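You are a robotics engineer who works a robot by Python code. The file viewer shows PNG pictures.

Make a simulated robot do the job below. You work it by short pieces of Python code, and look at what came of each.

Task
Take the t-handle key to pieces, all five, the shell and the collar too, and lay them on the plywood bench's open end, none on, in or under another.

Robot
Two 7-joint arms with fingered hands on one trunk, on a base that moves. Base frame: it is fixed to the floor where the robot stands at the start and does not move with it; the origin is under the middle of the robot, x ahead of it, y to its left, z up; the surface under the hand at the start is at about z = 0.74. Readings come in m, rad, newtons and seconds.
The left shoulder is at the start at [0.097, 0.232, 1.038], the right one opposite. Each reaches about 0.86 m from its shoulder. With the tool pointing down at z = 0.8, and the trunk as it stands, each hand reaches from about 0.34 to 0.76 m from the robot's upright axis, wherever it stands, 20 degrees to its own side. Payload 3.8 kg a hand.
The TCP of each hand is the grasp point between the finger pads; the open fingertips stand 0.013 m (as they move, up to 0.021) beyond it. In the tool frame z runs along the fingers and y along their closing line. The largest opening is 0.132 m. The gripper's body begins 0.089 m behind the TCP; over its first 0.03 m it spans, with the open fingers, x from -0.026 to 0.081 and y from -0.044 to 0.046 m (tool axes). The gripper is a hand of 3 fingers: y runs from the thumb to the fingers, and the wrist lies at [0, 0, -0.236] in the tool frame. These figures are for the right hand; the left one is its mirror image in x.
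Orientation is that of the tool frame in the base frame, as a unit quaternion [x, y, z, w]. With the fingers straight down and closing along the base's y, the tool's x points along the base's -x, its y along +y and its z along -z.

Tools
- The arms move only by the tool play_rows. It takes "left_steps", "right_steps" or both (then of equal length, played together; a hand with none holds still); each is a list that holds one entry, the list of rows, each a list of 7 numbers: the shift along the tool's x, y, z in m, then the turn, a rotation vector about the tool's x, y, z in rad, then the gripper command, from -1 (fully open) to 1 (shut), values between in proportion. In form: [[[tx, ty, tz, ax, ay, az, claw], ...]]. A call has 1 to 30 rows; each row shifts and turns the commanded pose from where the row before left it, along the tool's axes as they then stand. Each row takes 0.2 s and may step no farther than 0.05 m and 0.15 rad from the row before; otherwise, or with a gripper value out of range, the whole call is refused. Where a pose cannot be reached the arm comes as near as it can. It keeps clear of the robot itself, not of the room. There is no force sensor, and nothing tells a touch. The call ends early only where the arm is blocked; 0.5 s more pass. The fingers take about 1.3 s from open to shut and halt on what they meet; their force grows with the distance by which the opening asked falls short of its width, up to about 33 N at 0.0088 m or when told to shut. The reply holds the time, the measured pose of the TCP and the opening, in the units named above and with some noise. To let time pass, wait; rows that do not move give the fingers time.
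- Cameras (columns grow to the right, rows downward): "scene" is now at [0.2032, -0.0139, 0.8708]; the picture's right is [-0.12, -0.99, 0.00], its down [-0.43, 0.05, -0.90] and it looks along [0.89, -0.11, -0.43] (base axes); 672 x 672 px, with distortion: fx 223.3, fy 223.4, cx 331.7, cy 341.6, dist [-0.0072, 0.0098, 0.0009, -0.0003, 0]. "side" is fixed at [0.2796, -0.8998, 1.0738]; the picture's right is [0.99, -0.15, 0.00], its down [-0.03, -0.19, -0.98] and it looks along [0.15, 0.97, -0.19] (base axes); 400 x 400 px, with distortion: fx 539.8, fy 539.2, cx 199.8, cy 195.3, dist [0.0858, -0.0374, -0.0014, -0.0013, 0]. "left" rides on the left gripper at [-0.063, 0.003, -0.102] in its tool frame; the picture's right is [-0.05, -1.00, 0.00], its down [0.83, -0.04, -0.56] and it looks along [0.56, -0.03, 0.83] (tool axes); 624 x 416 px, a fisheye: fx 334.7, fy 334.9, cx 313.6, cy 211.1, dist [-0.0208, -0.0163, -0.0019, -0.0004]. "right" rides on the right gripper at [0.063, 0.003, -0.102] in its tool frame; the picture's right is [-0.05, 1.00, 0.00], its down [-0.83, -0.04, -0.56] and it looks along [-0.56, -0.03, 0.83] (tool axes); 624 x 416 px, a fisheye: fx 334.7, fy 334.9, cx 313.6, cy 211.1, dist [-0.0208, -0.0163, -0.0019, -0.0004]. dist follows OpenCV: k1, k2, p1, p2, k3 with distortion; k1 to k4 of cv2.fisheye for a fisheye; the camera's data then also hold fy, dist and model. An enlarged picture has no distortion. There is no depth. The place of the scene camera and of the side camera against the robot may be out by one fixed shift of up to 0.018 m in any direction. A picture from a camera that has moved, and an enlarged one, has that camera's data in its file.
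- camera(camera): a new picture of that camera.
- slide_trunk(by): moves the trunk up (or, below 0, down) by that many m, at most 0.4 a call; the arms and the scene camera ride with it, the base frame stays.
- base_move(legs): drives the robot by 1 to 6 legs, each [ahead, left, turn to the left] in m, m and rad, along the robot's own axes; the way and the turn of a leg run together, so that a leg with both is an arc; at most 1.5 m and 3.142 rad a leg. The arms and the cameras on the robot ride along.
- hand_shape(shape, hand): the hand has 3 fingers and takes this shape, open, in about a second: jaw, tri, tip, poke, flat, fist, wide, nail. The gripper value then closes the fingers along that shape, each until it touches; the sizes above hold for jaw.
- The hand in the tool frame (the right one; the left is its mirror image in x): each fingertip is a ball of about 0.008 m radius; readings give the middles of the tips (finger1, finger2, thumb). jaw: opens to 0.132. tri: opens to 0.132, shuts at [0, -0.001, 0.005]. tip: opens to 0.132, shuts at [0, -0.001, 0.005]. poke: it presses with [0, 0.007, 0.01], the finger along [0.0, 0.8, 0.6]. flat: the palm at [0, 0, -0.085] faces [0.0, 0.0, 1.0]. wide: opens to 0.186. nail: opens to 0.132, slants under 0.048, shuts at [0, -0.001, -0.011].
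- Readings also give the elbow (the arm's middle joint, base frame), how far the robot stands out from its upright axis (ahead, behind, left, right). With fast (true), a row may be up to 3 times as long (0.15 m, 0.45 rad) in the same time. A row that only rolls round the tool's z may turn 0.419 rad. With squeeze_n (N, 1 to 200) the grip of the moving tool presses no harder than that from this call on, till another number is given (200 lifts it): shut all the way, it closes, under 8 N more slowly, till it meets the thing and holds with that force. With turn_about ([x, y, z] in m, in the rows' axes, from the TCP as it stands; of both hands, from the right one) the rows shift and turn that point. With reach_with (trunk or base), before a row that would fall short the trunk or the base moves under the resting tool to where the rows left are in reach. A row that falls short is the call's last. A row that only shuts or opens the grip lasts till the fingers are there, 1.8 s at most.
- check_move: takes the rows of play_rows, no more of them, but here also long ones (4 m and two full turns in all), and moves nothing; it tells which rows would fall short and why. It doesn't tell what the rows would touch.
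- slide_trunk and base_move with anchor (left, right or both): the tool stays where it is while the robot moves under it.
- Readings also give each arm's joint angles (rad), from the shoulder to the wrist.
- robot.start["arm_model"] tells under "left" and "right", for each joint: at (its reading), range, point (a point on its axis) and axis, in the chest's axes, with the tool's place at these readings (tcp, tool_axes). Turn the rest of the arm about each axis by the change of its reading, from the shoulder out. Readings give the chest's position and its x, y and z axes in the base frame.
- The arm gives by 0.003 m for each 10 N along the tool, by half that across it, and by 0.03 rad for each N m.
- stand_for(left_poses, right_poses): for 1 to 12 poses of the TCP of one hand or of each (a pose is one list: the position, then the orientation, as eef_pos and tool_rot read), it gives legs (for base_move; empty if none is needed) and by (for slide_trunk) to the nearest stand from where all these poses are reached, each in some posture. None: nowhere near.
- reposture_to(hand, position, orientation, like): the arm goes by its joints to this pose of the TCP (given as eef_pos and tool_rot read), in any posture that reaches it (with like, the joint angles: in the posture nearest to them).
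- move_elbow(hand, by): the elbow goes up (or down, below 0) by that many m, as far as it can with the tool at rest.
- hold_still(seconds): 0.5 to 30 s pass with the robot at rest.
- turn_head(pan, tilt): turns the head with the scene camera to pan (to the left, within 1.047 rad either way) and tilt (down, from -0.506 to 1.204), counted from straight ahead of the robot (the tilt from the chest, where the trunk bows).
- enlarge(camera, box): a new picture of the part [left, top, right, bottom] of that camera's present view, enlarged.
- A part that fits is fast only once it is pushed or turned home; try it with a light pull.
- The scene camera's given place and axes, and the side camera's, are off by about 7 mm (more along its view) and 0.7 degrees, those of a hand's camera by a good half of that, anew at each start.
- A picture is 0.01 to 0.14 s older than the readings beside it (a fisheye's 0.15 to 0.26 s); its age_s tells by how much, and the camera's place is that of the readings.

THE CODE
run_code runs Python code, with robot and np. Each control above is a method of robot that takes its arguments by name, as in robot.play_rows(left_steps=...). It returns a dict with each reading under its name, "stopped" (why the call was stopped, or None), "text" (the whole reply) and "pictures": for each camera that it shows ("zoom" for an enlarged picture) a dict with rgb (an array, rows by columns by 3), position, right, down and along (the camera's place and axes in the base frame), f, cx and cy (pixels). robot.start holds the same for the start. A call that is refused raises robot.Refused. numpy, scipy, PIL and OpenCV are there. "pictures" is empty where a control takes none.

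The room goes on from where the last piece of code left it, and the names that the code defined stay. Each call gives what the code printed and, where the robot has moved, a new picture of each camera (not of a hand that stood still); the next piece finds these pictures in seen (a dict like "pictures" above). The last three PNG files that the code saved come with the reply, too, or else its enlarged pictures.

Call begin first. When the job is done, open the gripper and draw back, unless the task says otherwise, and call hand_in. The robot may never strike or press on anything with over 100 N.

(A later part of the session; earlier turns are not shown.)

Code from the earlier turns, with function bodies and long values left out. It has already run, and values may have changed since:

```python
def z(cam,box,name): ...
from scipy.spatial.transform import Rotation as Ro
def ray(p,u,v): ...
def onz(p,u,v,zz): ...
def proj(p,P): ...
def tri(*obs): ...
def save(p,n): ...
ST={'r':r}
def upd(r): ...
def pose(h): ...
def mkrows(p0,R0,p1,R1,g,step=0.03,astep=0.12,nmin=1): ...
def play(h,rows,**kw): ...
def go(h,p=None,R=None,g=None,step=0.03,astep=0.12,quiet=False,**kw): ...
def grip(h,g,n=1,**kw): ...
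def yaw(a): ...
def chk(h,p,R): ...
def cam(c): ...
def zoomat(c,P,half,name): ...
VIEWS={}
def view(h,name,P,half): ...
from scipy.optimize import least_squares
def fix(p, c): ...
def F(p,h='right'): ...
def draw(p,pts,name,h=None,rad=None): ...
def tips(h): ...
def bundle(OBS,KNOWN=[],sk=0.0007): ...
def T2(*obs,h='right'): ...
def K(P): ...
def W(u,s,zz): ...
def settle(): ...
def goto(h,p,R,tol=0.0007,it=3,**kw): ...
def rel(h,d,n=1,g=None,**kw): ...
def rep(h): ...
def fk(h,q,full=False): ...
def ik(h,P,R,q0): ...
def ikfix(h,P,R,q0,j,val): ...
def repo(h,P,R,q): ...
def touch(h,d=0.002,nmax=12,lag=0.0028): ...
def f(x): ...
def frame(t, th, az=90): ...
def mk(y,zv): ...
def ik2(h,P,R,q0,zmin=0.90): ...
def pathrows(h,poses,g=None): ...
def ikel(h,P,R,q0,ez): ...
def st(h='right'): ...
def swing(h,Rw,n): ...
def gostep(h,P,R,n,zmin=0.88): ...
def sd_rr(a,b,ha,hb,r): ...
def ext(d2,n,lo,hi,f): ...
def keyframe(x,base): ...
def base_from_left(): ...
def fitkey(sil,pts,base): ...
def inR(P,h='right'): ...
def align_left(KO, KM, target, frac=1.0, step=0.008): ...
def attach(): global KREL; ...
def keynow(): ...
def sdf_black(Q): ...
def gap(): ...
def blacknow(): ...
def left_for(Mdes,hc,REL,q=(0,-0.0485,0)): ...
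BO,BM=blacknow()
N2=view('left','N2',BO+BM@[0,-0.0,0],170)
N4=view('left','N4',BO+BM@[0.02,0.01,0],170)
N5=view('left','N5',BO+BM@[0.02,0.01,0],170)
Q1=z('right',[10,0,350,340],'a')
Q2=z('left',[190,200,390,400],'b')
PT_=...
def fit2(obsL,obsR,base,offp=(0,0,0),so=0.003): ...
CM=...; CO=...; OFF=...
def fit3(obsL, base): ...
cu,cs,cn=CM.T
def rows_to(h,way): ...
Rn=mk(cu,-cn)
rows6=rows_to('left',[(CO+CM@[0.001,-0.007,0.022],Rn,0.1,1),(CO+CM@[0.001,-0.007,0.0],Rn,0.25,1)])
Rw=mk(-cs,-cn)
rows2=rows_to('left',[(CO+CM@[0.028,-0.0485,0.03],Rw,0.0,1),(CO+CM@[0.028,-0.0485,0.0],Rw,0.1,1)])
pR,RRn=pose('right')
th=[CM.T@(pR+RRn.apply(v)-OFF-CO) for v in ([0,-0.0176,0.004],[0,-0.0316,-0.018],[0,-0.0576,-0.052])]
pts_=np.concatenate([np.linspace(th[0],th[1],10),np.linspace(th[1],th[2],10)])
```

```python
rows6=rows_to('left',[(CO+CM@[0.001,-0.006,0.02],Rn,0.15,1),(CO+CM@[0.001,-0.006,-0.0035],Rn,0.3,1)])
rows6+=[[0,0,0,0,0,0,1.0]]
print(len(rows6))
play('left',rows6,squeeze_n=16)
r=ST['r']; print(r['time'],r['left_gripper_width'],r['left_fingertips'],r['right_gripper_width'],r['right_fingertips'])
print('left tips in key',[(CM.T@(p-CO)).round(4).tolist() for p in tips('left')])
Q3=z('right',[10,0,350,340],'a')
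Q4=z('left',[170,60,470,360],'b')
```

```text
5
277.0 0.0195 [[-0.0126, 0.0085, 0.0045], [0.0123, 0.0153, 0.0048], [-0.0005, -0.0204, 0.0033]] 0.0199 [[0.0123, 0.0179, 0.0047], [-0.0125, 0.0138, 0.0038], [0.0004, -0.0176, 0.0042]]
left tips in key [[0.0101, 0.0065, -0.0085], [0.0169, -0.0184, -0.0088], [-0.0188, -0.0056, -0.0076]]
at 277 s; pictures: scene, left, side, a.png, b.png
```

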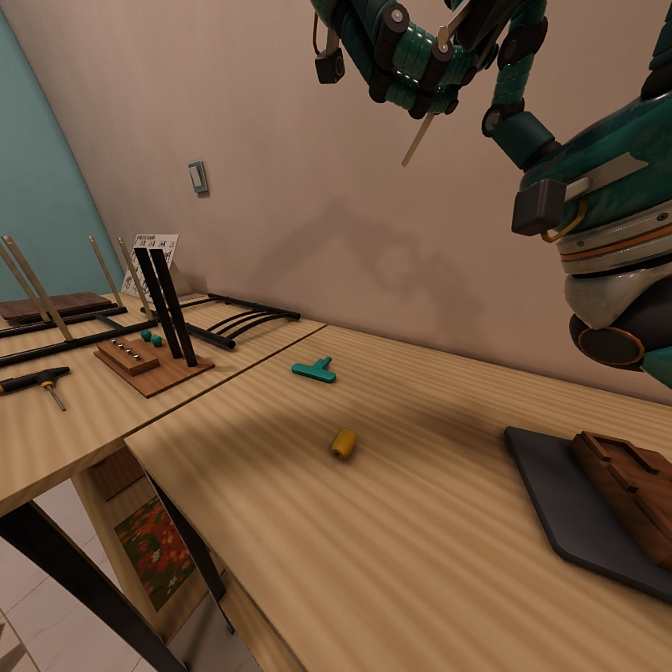

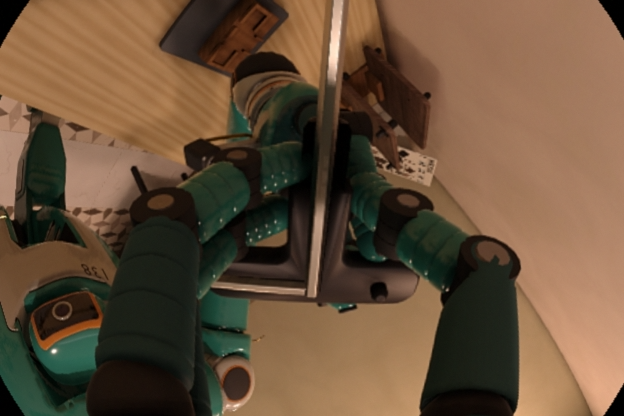

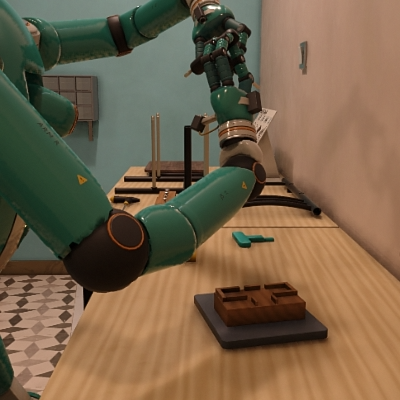

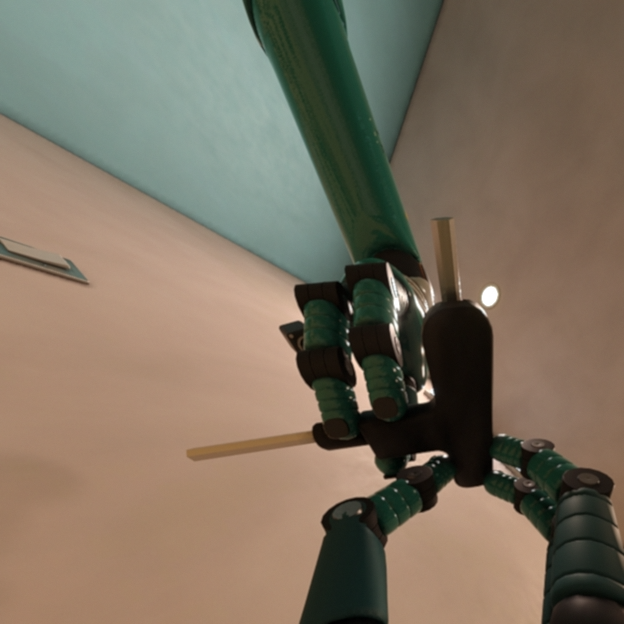

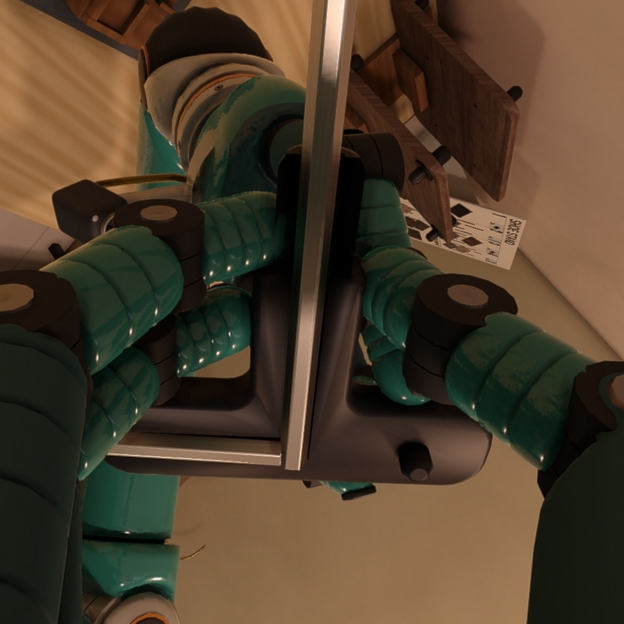

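```python
pL,RLn=pose('left'); CREL=(RLn.inv().apply(CO-pL),RLn.as_matrix().T@CM)
grip('right',0.45)
r=ST['r']; print(r['time'],r['left_gripper_width'],r['left_fingertips'])
Q5=z('right',[10,0,350,340],'a')
Q6=z('left',[170,60,470,360],'b')
```

```text
right width 0.0357 tips [[0.0115, 0.0258, 0.0071], [-0.0121, 0.0244, 0.0053], [-0.0002, -0.0258, 0.0041]]
278.5 0.0182 [[-0.0116, 0.0092, 0.0052], [0.0123, 0.0153, 0.0048], [-0.0005, -0.0204, 0.0033]]
at 278 s; pictures: scene, right, side, a.png, b.png
```

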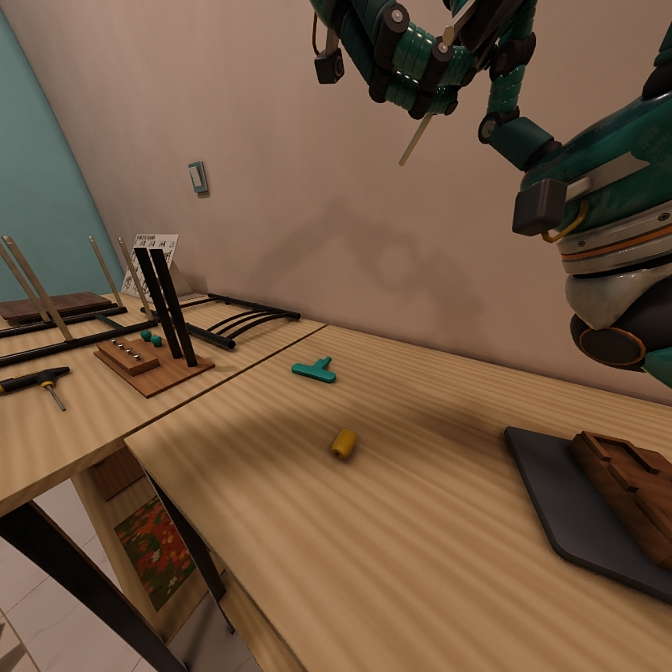

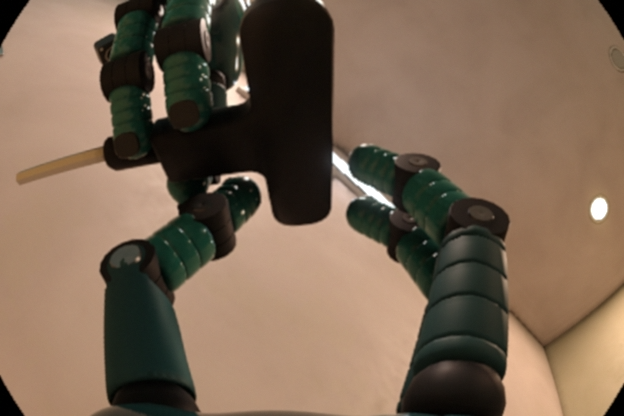

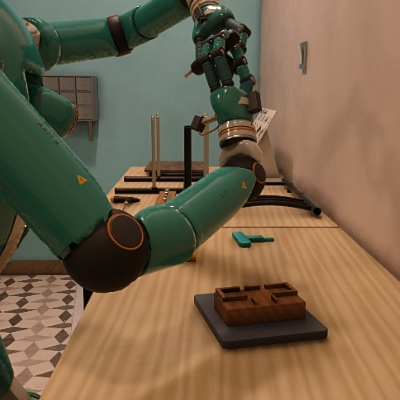

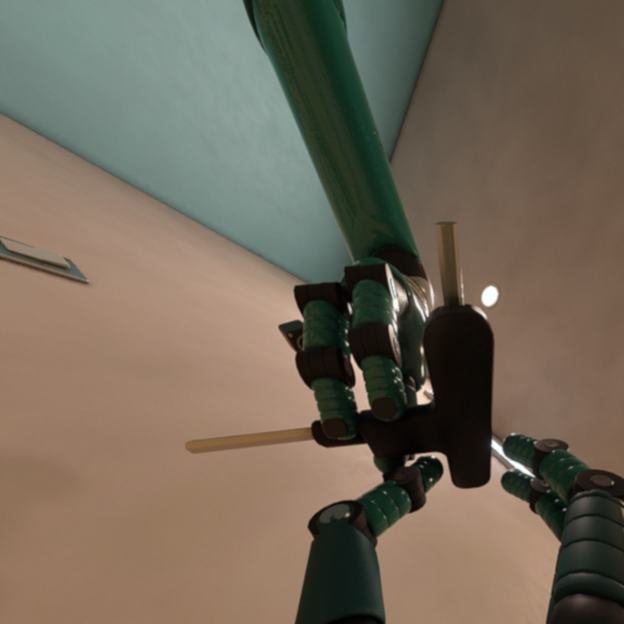

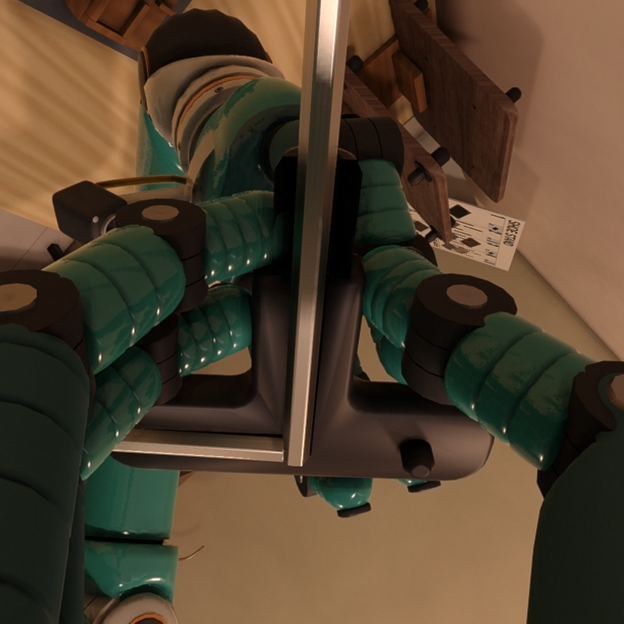

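```python
def nrows(p0,R0,p1,R1,g,n): return mkrows(p0,R0,p1,R1,g,1,10,n)
pL,RLn=pose('left'); pR,RRn=pose('right'); zR=RRn.apply([0,0,1.])
R180=mk(np.array([-1.,0,0]),np.array([0,0,-1.]))
P1=pL+zR*0.04; P2=np.array([0.52,0.12,1.15])
rl=nrows(pL,RLn,P1,RLn,1.0,3)+nrows(P1,RLn,P2,R180,1.0,11)
PRb=np.array([0.42,-0.22,1.16])
rr=nrows(pR,RRn,pR,RRn,0.45,3)+nrows(pR,RRn,pR+[-0.005,-0.03,-0.01],RRn,0.45,2)+nrows(pR+[-0.005,-0.03,-0.01],RRn,PRb,RRn,0.45,9)
print(np.abs(np.array(rl)).max(0),np.abs(np.array(rr)).max(0))
tx=robot.check_move(left_steps=[rl],right_steps=[rr])['text']; print(tx)
q=np.array(ST['r']['right_joint angles']); q2,e=ik2('right',PRb,RRn,q,0.88); print(q2,e,fk('right',q2,True)[2][[3,5]])
if tx.startswith('every'):
    r=upd(robot.play_rows(left_steps=[rl],right_steps=[rr])); st('left'); st()
    print(r['time'],r['left_gripper_width'],r['left_fingertips'])
    Q7=z('left',[170,60,470,360],'b')
```

```text
[0.0059 0.0053 0.0125 0.0423 0.069  0.0643 1.    ] [0.0131 0.0167 0.0118 0.     0.     0.     0.45  ]
every row is in reach
left fingertips at the last pose, as now bent (base frame): [[0.51, 0.131, 1.145], [0.504, 0.107, 1.145], [0.54, 0.119, 1.147]]
right fingertips at the last pose, as now bent (base frame): [[0.392, -0.225, 1.171], [0.41, -0.24, 1.178], [0.438, -0.201, 1.155]]
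[ 0.5419  0.9079 -0.3388  1.8103  0.4569  1.223   0.336 ] 3.2387647030053356e-05 [[ 0.1557 -0.4744  0.9432]
 [ 0.4213 -0.3373  0.9549]]
left [2.19, 0.913, -1.326, 1.332, -1.189, 1.822, 0.958] el [0.3336, 0.3411, 1.2999] tcp [0.5191 0.118  1.1506] wr [0.5202 0.1217 1.3873]
right [0.545, 0.93, -0.363, 1.81, 0.478, 1.236, 0.318] el [0.1546, -0.4811, 0.9493] tcp [ 0.4173 -0.2199  1.1603] wr [ 0.42   -0.3385  0.9561]
281.8 0.0176 [[-0.0116, 0.0092, 0.0052], [0.0123, 0.0153, 0.0048], [-0.0005, -0.0204, 0.0033]]
at 282 s; pictures: scene, right, left, side, b.png
```

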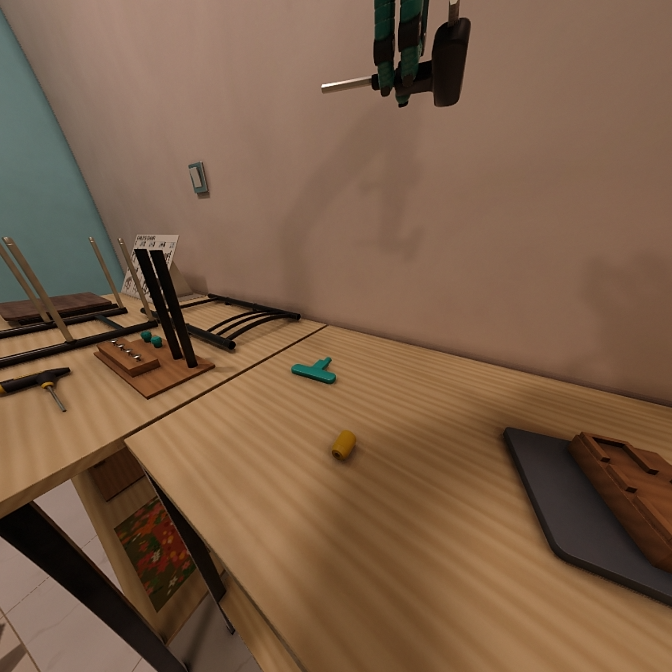

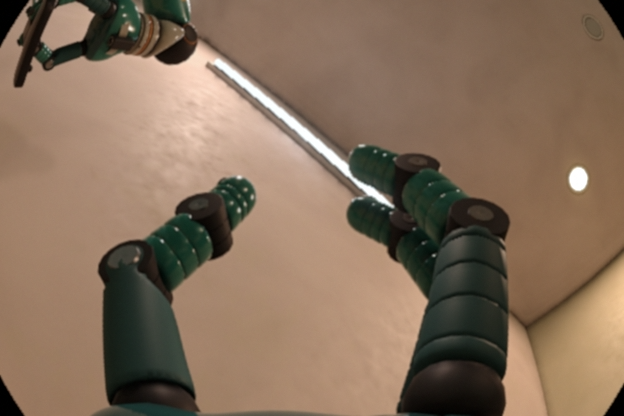

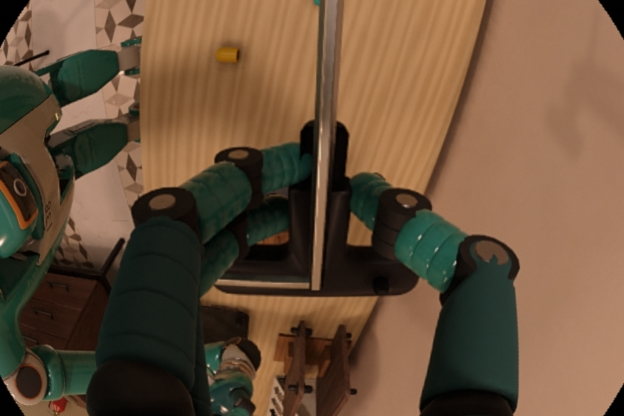

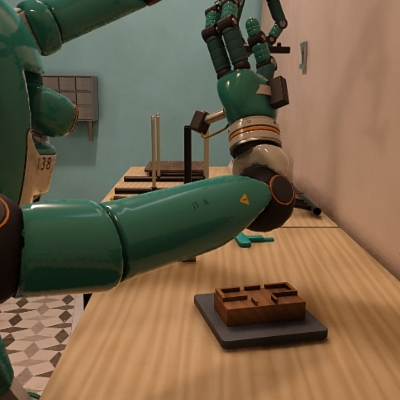

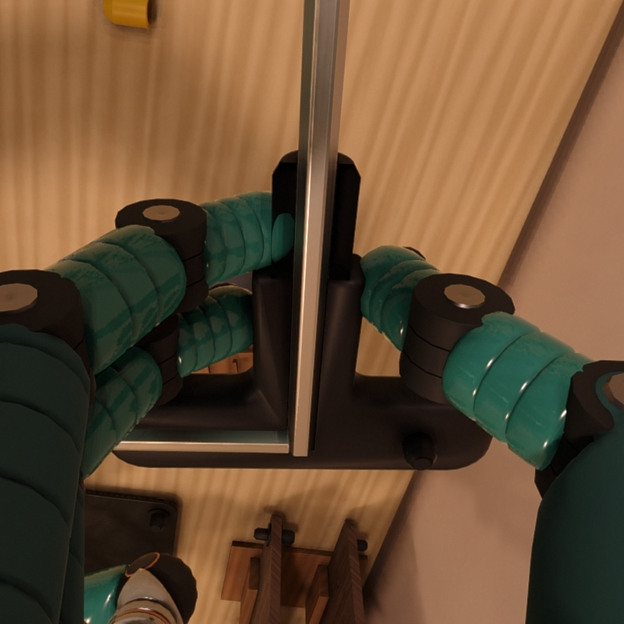

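```python
Pd=np.array([0.525,0.06,0.775])
pL,RLn=pose('left')
rl=nrows(pL,RLn,Pd+[0,0,0.04],R180,1.0,9)+nrows(Pd+[0,0,0.04],R180,Pd,R180,1.0,3)
tx=robot.check_move(left_steps=[rl])['text']; print(tx)
if tx.startswith('every'):
    play('left',rl); st('left'); r=ST['r']; print(r['time'],r['left_gripper_width'],r['left_fingertips'],tips('left'))
    zoomat('scene',Pd-[0,0,0.01],70,'a'); Q8=z('left',[170,60,470,360],'b'); zoomat('side',Pd,50,'c')
```

```text
every row is in reach
left fingertips at the last pose, as now bent (base frame): [[0.515, 0.073, 0.77], [0.509, 0.049, 0.77], [0.545, 0.061, 0.772]]
left [1.674, 0.62, -1.583, 1.363, -1.595, 1.211, 1.108] el [0.3708, 0.2949, 1.1164] tcp [0.5254 0.0608 0.7752] wr [0.5243 0.0615 1.0117]
284.6 0.0172 [[-0.0116, 0.0078, 0.0049], [0.0122, 0.0151, 0.0044], [-0.0002, -0.0196, 0.0028]] [[0.5176 0.0724 0.7703]
 [0.5103 0.0486 0.7708]
 [0.545  0.061  0.7724]]
at 285 s; pictures: scene, left, side, a.png, b.png, c.png
```

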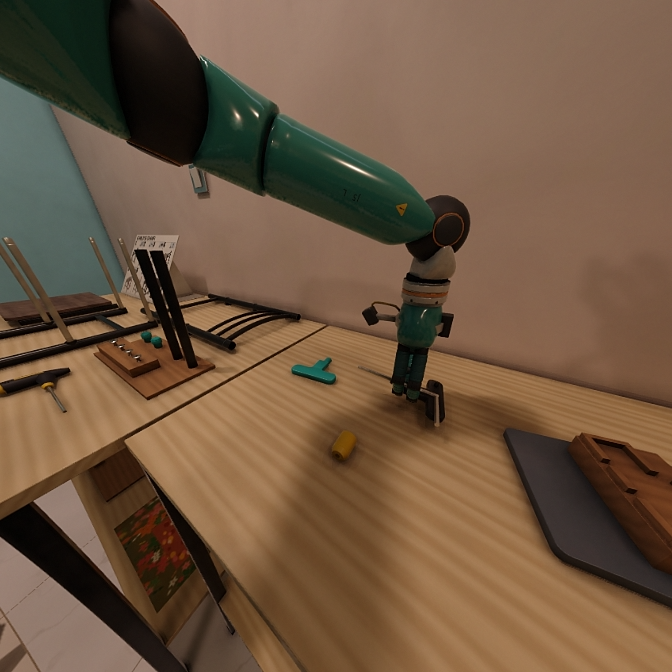

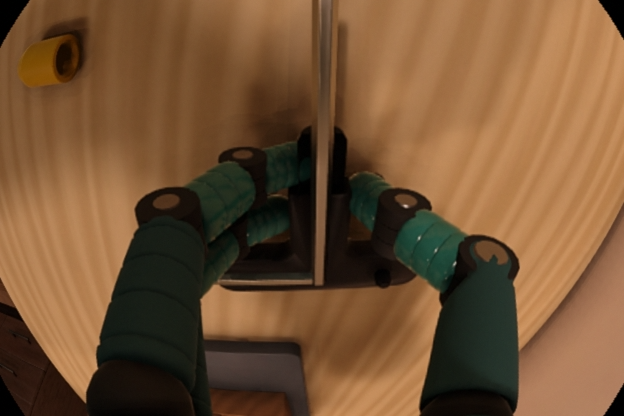

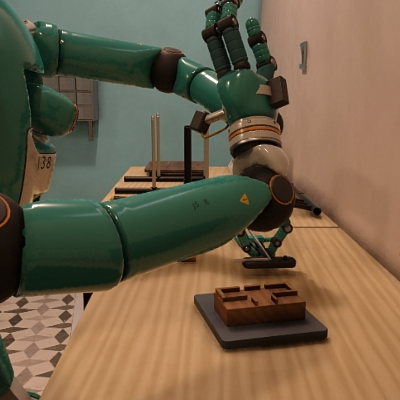

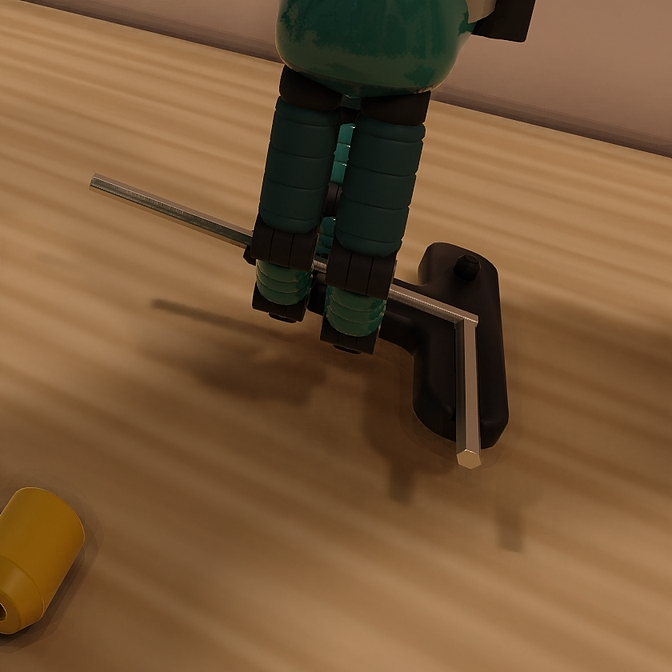

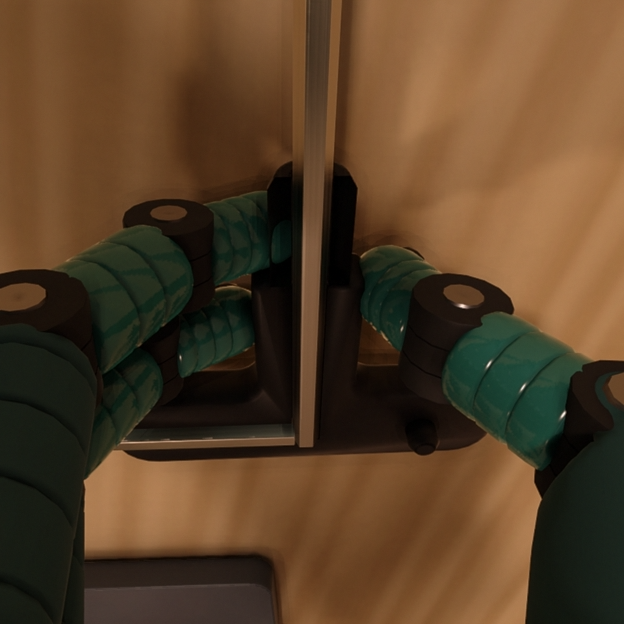

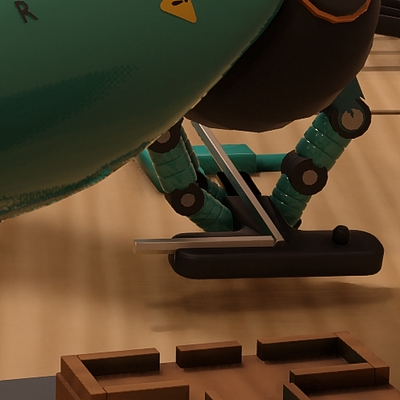

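```python
rel('left',[0,0,-0.015],n=6); print(pose('left')[0],ST['r']['left_gripper_width'])
zz,e=touch('left',0.0015,5,0.0025); print(tips('left'))
zoomat('scene',Pd-[0,0,0.02],65,'a'); zoomat('side',Pd-[0,0,0.01],50,'c')
```

```text
[0.5256 0.0619 0.7605] 0.0172
[(np.float64(0.7576), np.float64(-0.0014)), (np.float64(0.7566), np.float64(-0.0009)), (np.float64(0.7556), np.float64(-0.0004)), (np.float64(0.7554), np.float64(0.0009)), (np.float64(0.7552), np.float64(0.0022))]
[[0.5179 0.0727 0.7507]
 [0.5104 0.0498 0.7509]
 [0.5436 0.0613 0.7525]]
at 289 s; pictures: scene, left, side, a.png, c.png
```

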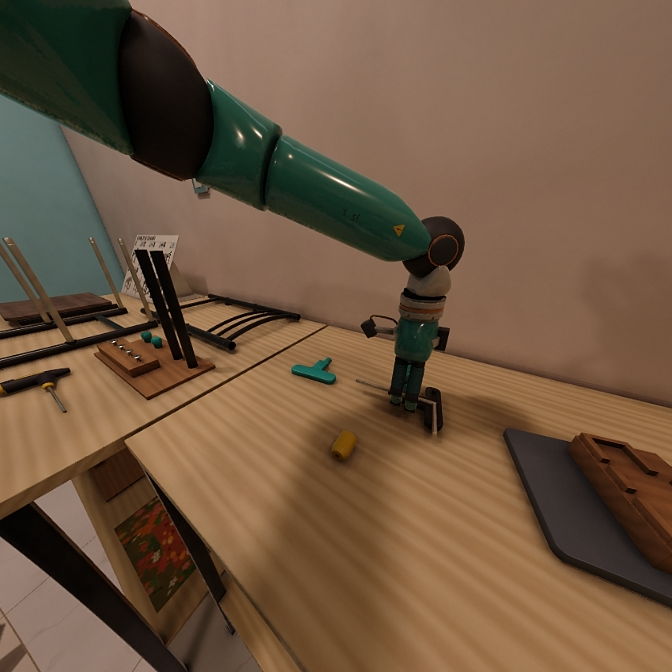

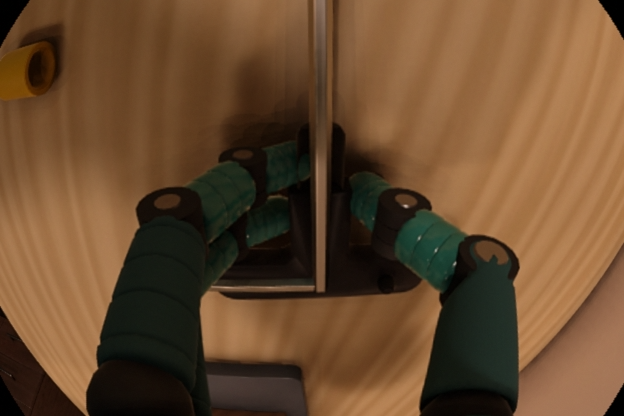

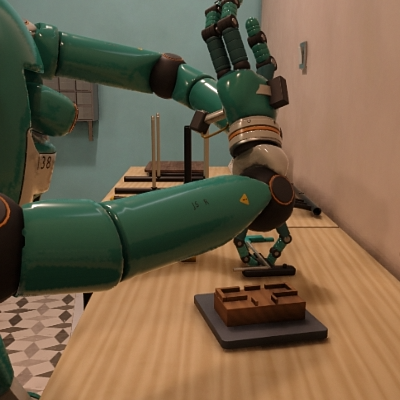

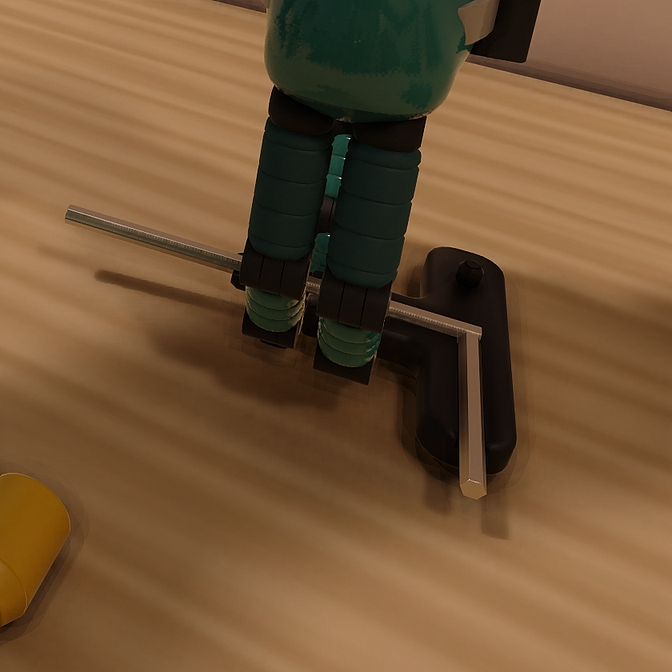

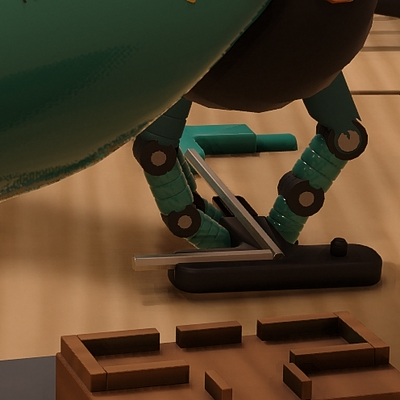

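```python
rel('left',[0,0,0.0025])
play('left',[[0,0,0,0,0,0,g] for g in np.linspace(0.82,0.5,14)]); print(ST['r']['left_gripper_width'])
grip('left',0.35)
rel('left',[0,0,0.05],n=5); settle()
zoomat('scene',[0.51,0.05,0.75],65,'a')
G1=view('left','G1',[0.51,0.05,0.752],150)
```

```text
0.0344
left width 0.0443 tips [[-0.0115, 0.0291, 0.0051], [0.0118, 0.0306, 0.0053], [-0.0003, -0.0306, 0.004]]
at 295 s; pictures: scene, left, side, a.png, G1.png
```

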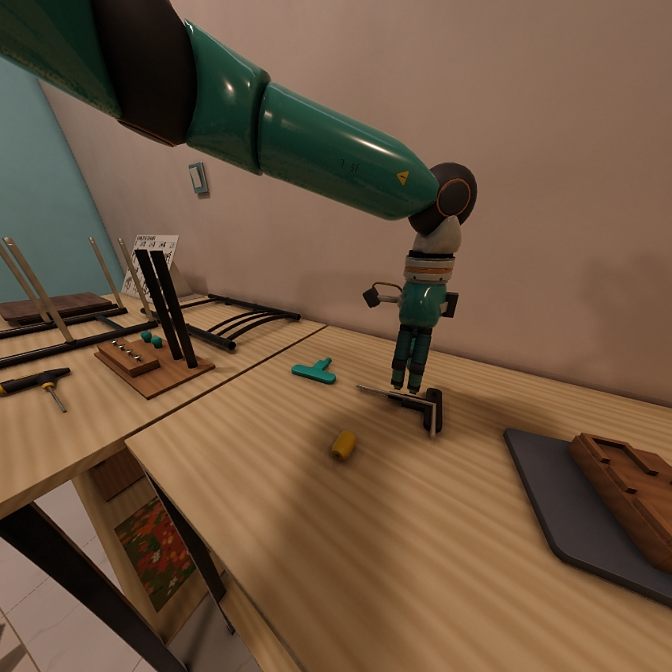

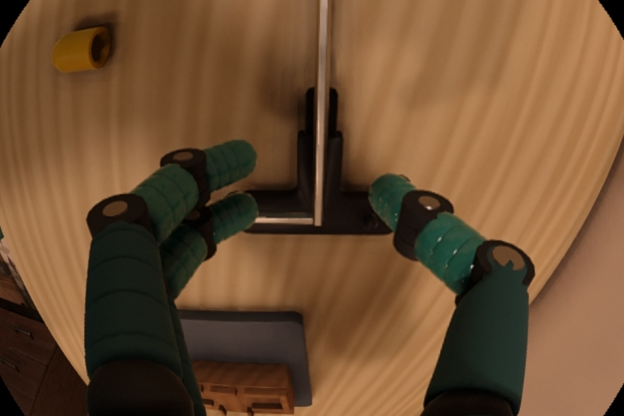

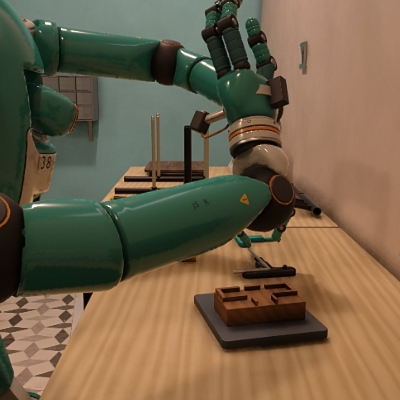

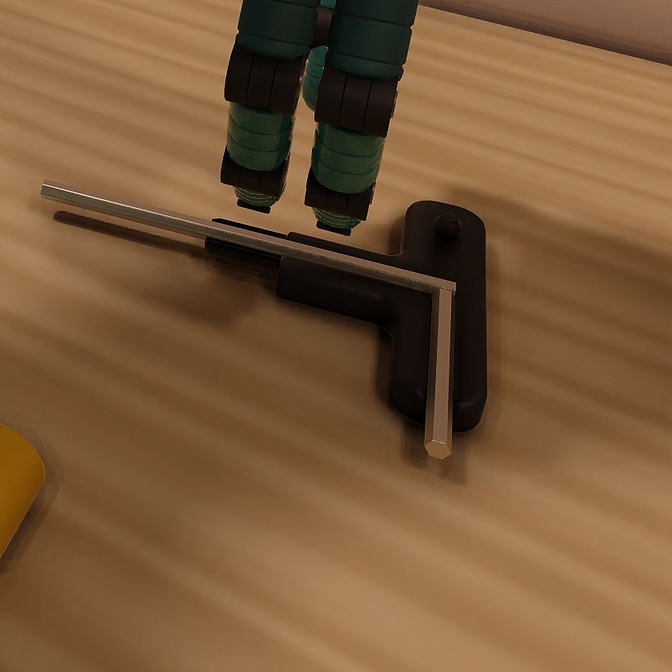

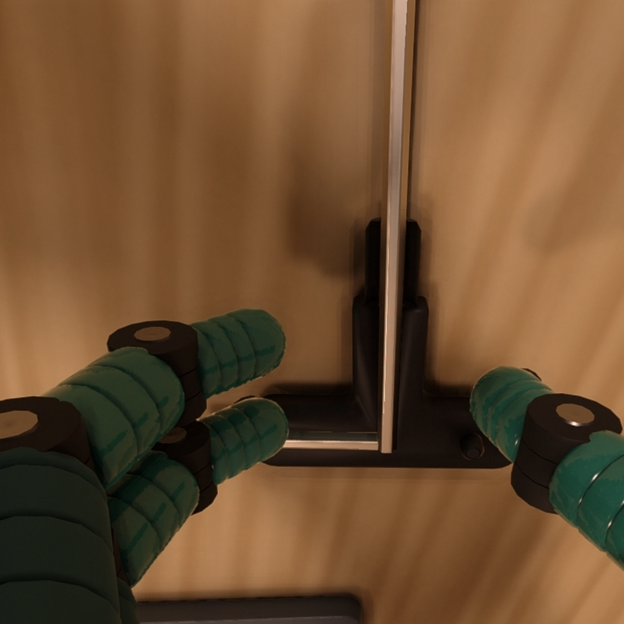

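```python
go('left',[0.495,0.10,0.82],R180,g=-0.5)
G2=view('left','G2',[0.51,0.07,0.752],150)
go('left',[0.527,0.115,0.785],R180,g=0.4)
G3=view('left','G3',[0.525,0.08,0.752],150)
```

```text
left at [0.496  0.1011 0.8212] err [0.001  0.0011 0.0012] aerr 0.0053 w 0.0917
left at [0.5273 0.1149 0.7866] err [ 0.0003 -0.0001  0.0016] aerr 0.0089 w 0.0645
at 298 s; pictures: scene, left, side, G2.png, G3.png
```

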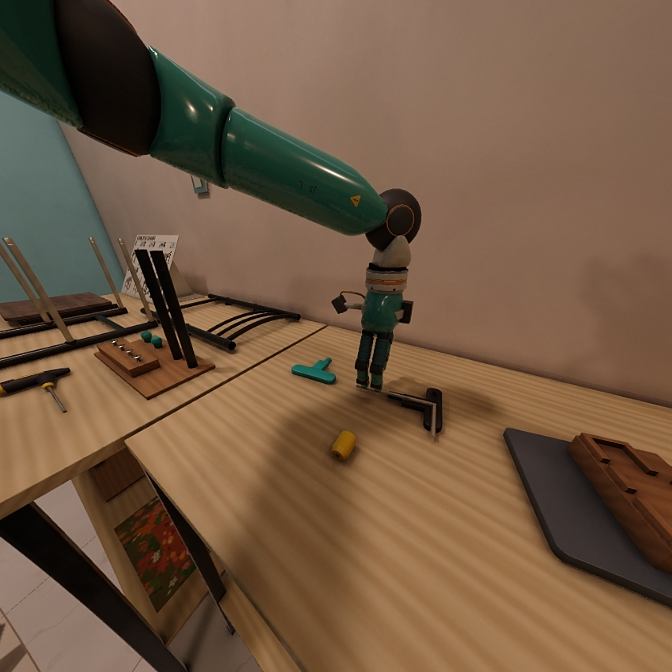

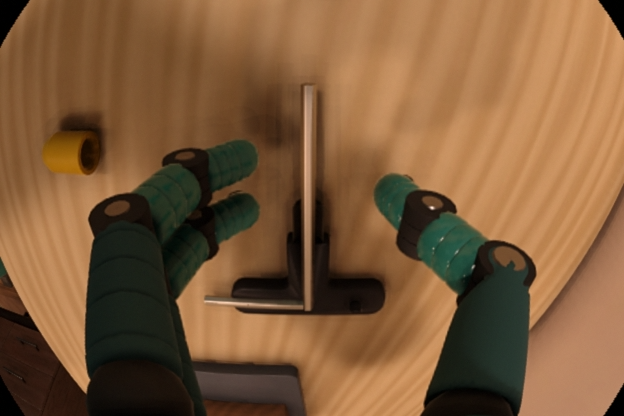

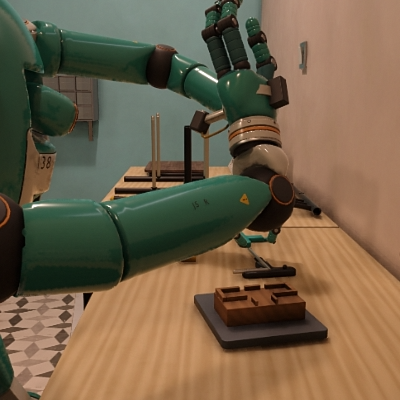

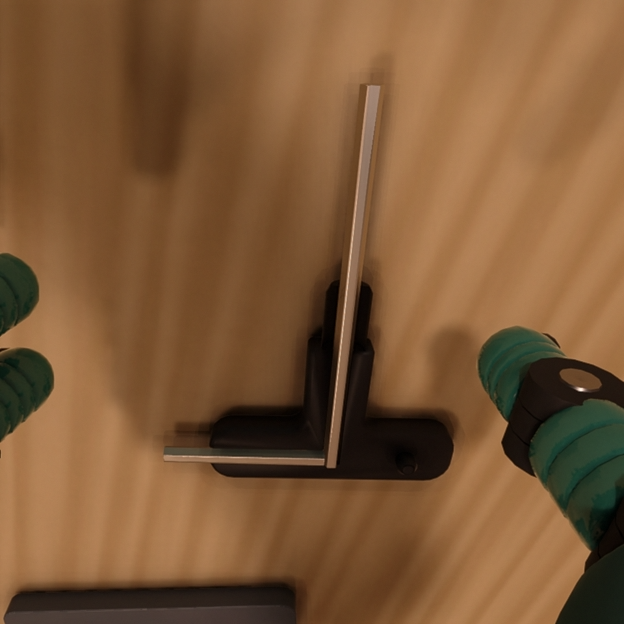

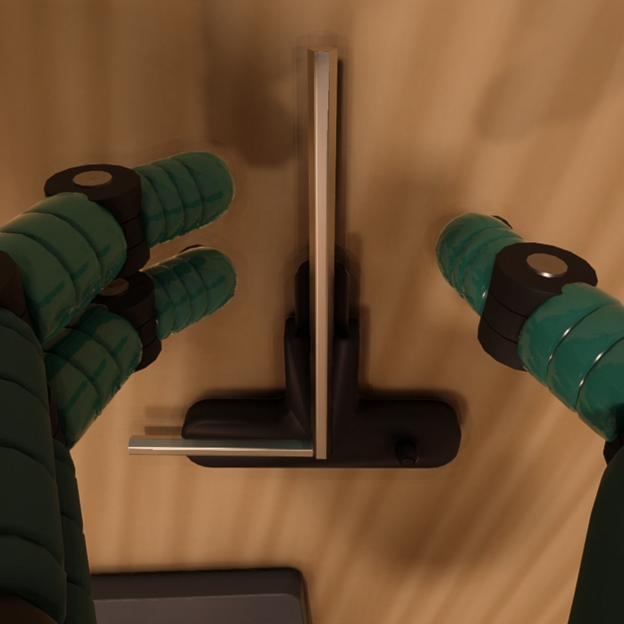

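```python
bt,e=T2((G2,371,86),(G3,323,49),h='left'); print('blade tip',bt,e)
bi,e=T2((G2,331,465),(G3,321,456),(G1,387,450),h='left'); print('blade inner',bi,e)
stp,e=T2((G2,164,455),(G3,129,446),h='left'); print('bit tip',stp,e)
si,e=T2((G2,326,458),(G3,313,448),(G1,379,440),h='left'); print('bit inner',si,e)
for n,(p,u,v) in dict(bt=(G3,323,49),bi=(G3,321,456),st=(G3,129,446),si=(G3,313,448),spig=(G3,323,262)).items(): print(n,onz(F(p,'left'),u,v,0.753))
```

```text
blade tip [0.5239 0.1492 0.7459] [0.0009, 0.0009]
blade inner [0.5285 0.0124 0.7525] [0.0007, 0.0005, 0.0002]
bit tip [0.4602 0.0125 0.7507] [0.001, 0.001]
bit inner [0.5256 0.0171 0.7533] [0.0011, 0.0008, 0.0004]
bt [0.5233 0.1514 0.753 ]
bi [0.5282 0.0137 0.753 ]
st [0.4607 0.0162 0.753 ]
si [0.5252 0.0178 0.753 ]
spig [0.5256 0.095  0.753 ]
at 298 s; pictures: none, as the robot has not moved
```

```python
RB=Ro.from_euler('z',2,degrees=True)*R180
PB=np.array([0.5240,0.117,0.7585])
go('left',PB+[0,0,0.012],RB,g=0.62,step=0.01); settle()
d=PB-pose('left')[0]; d[:2]*=0.6; rel('left',d,n=3); settle(); print(pose('left')[0],tips('left'))
G4=view('left','G4',PB-[0,0.01,0.005],90)
zoomat('scene',PB-[0,0,0.005],45,'a')
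```

```text
left at [0.5245 0.1158 0.7694] err [ 0.0005 -0.0012 -0.0011] aerr 0.0034 w 0.0259
[0.5242 0.1165 0.7605] [[0.5044 0.1283 0.7554]
 [0.5049 0.1035 0.7556]
 [0.5451 0.1174 0.7571]]
at 301 s; pictures: scene, left, side, G4.png, a.png
```

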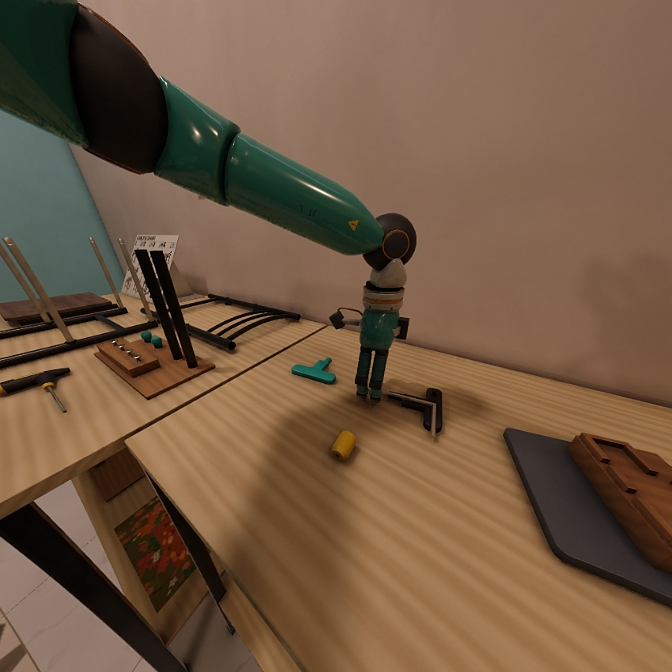

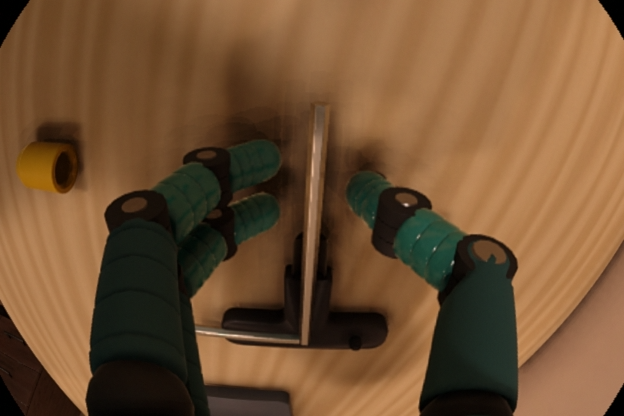

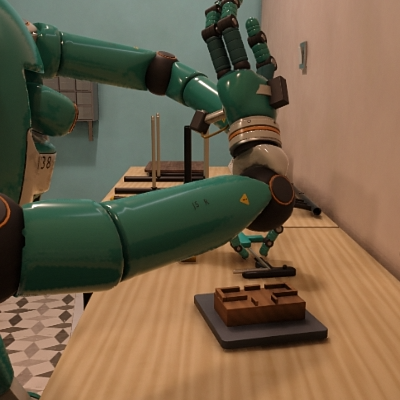

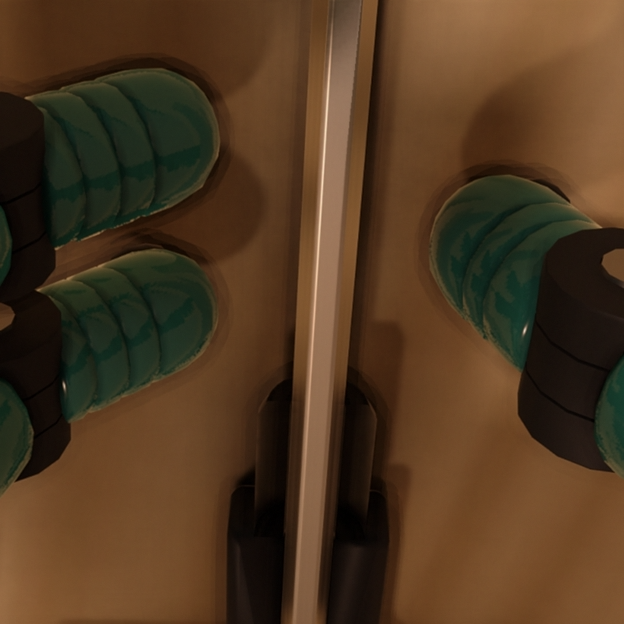

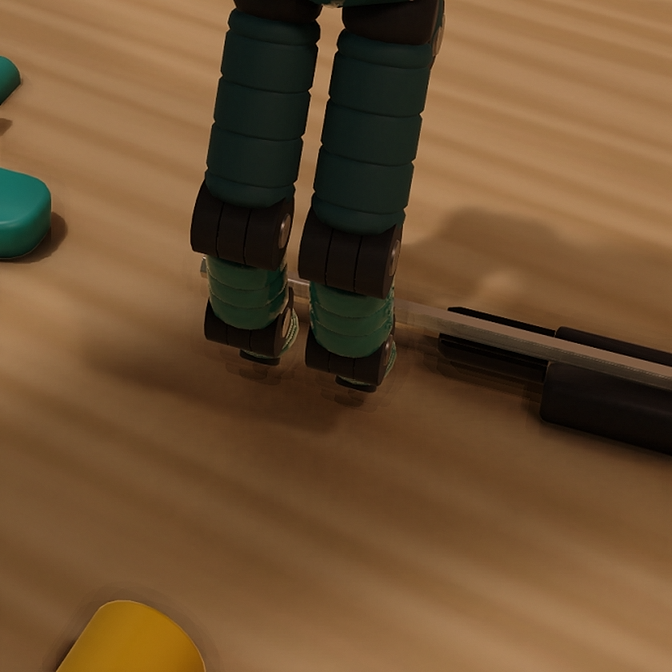

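```python
rel('left',[0,0,-0.0025]); settle(); print(tips('left'))
play('left',[[0,0,0,0,0,0,g] for g in (0.7,0.76,0.82)])
grip('left',1.0,squeeze_n=12); settle()
zoomat('left',PB-[0,0.02,0.005],110,'a')
rel('left',[0,0,0.008],n=4); settle(); print(tips('left'),ST['r']['left_gripper_width'])
zoomat('scene',[0.51,0.07,0.755],60,'b'); zoomat('side',[0.51,0.05,0.755],45,'c')
```

```text
[[0.5058 0.1287 0.7527]
 [0.5063 0.1039 0.7529]
 [0.5465 0.1178 0.7544]]
left width 0.0048 tips [[-0.0119, 0.0102, 0.0047], [0.0116, 0.01, 0.0054], [0.0002, -0.0083, 0.0022]]
[[0.5137 0.1286 0.7599]
 [0.5159 0.105  0.7595]
 [0.5326 0.1172 0.7624]] 0.0043
at 307 s; pictures: scene, left, side, a.png, b.png, c.png
```

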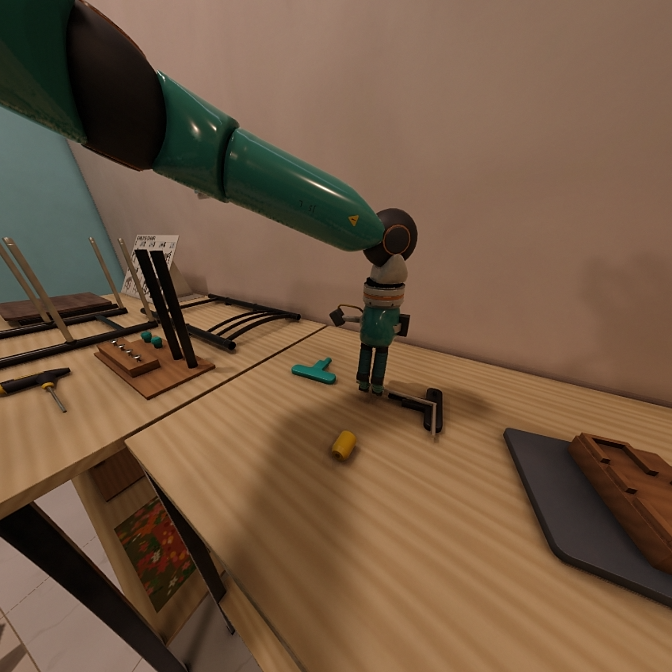

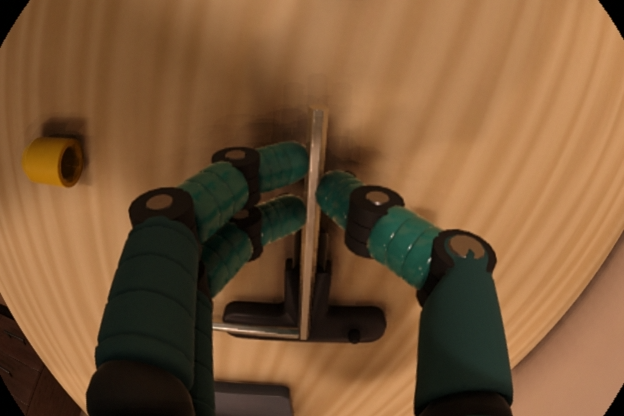

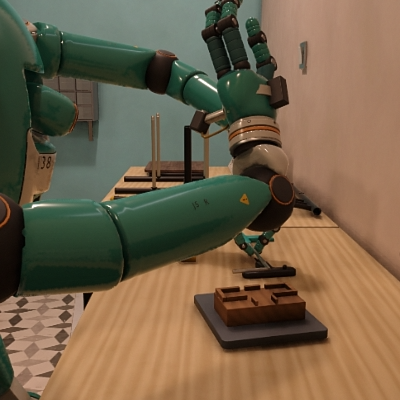

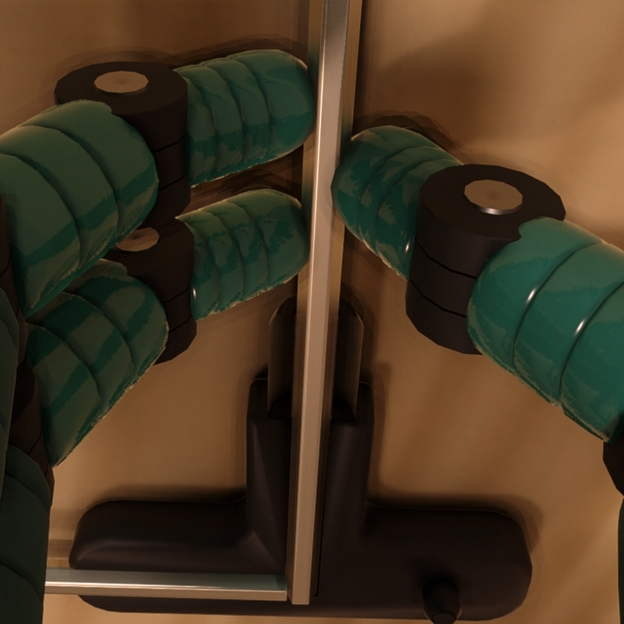

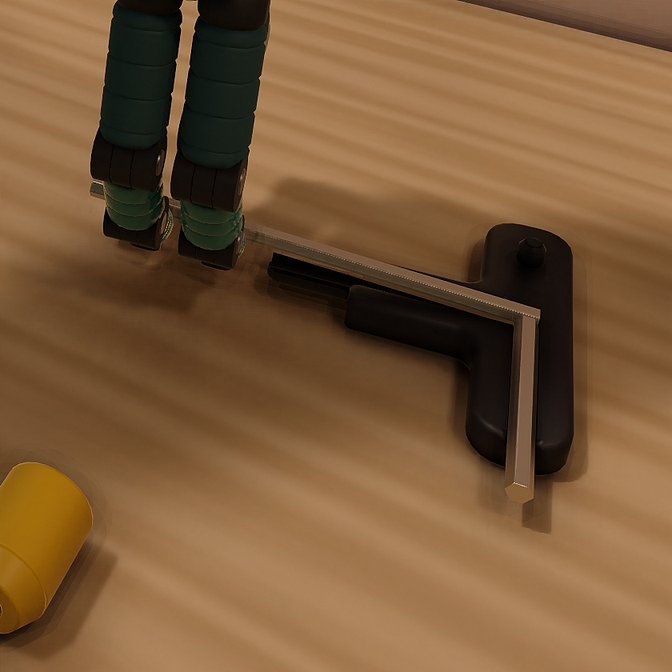

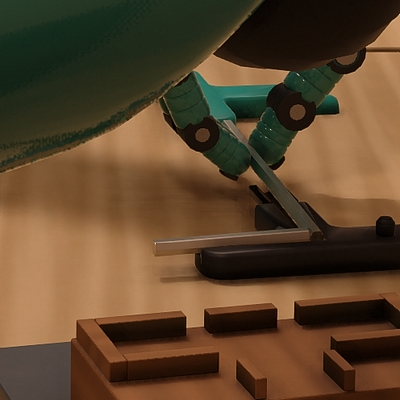

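```python
rel('left',[0,0.003,0.022],n=5); print(tips('left'),ST['r']['left_gripper_width'])
zoomat('scene',[0.51,0.07,0.765],60,'b'); zoomat('side',[0.51,0.05,0.765],45,'c')
```

```text
[[0.5155 0.1318 0.7813]
 [0.5167 0.1083 0.7813]
 [0.5334 0.1205 0.7841]] 0.0043
at 309 s; pictures: scene, left, side, b.png, c.png
```

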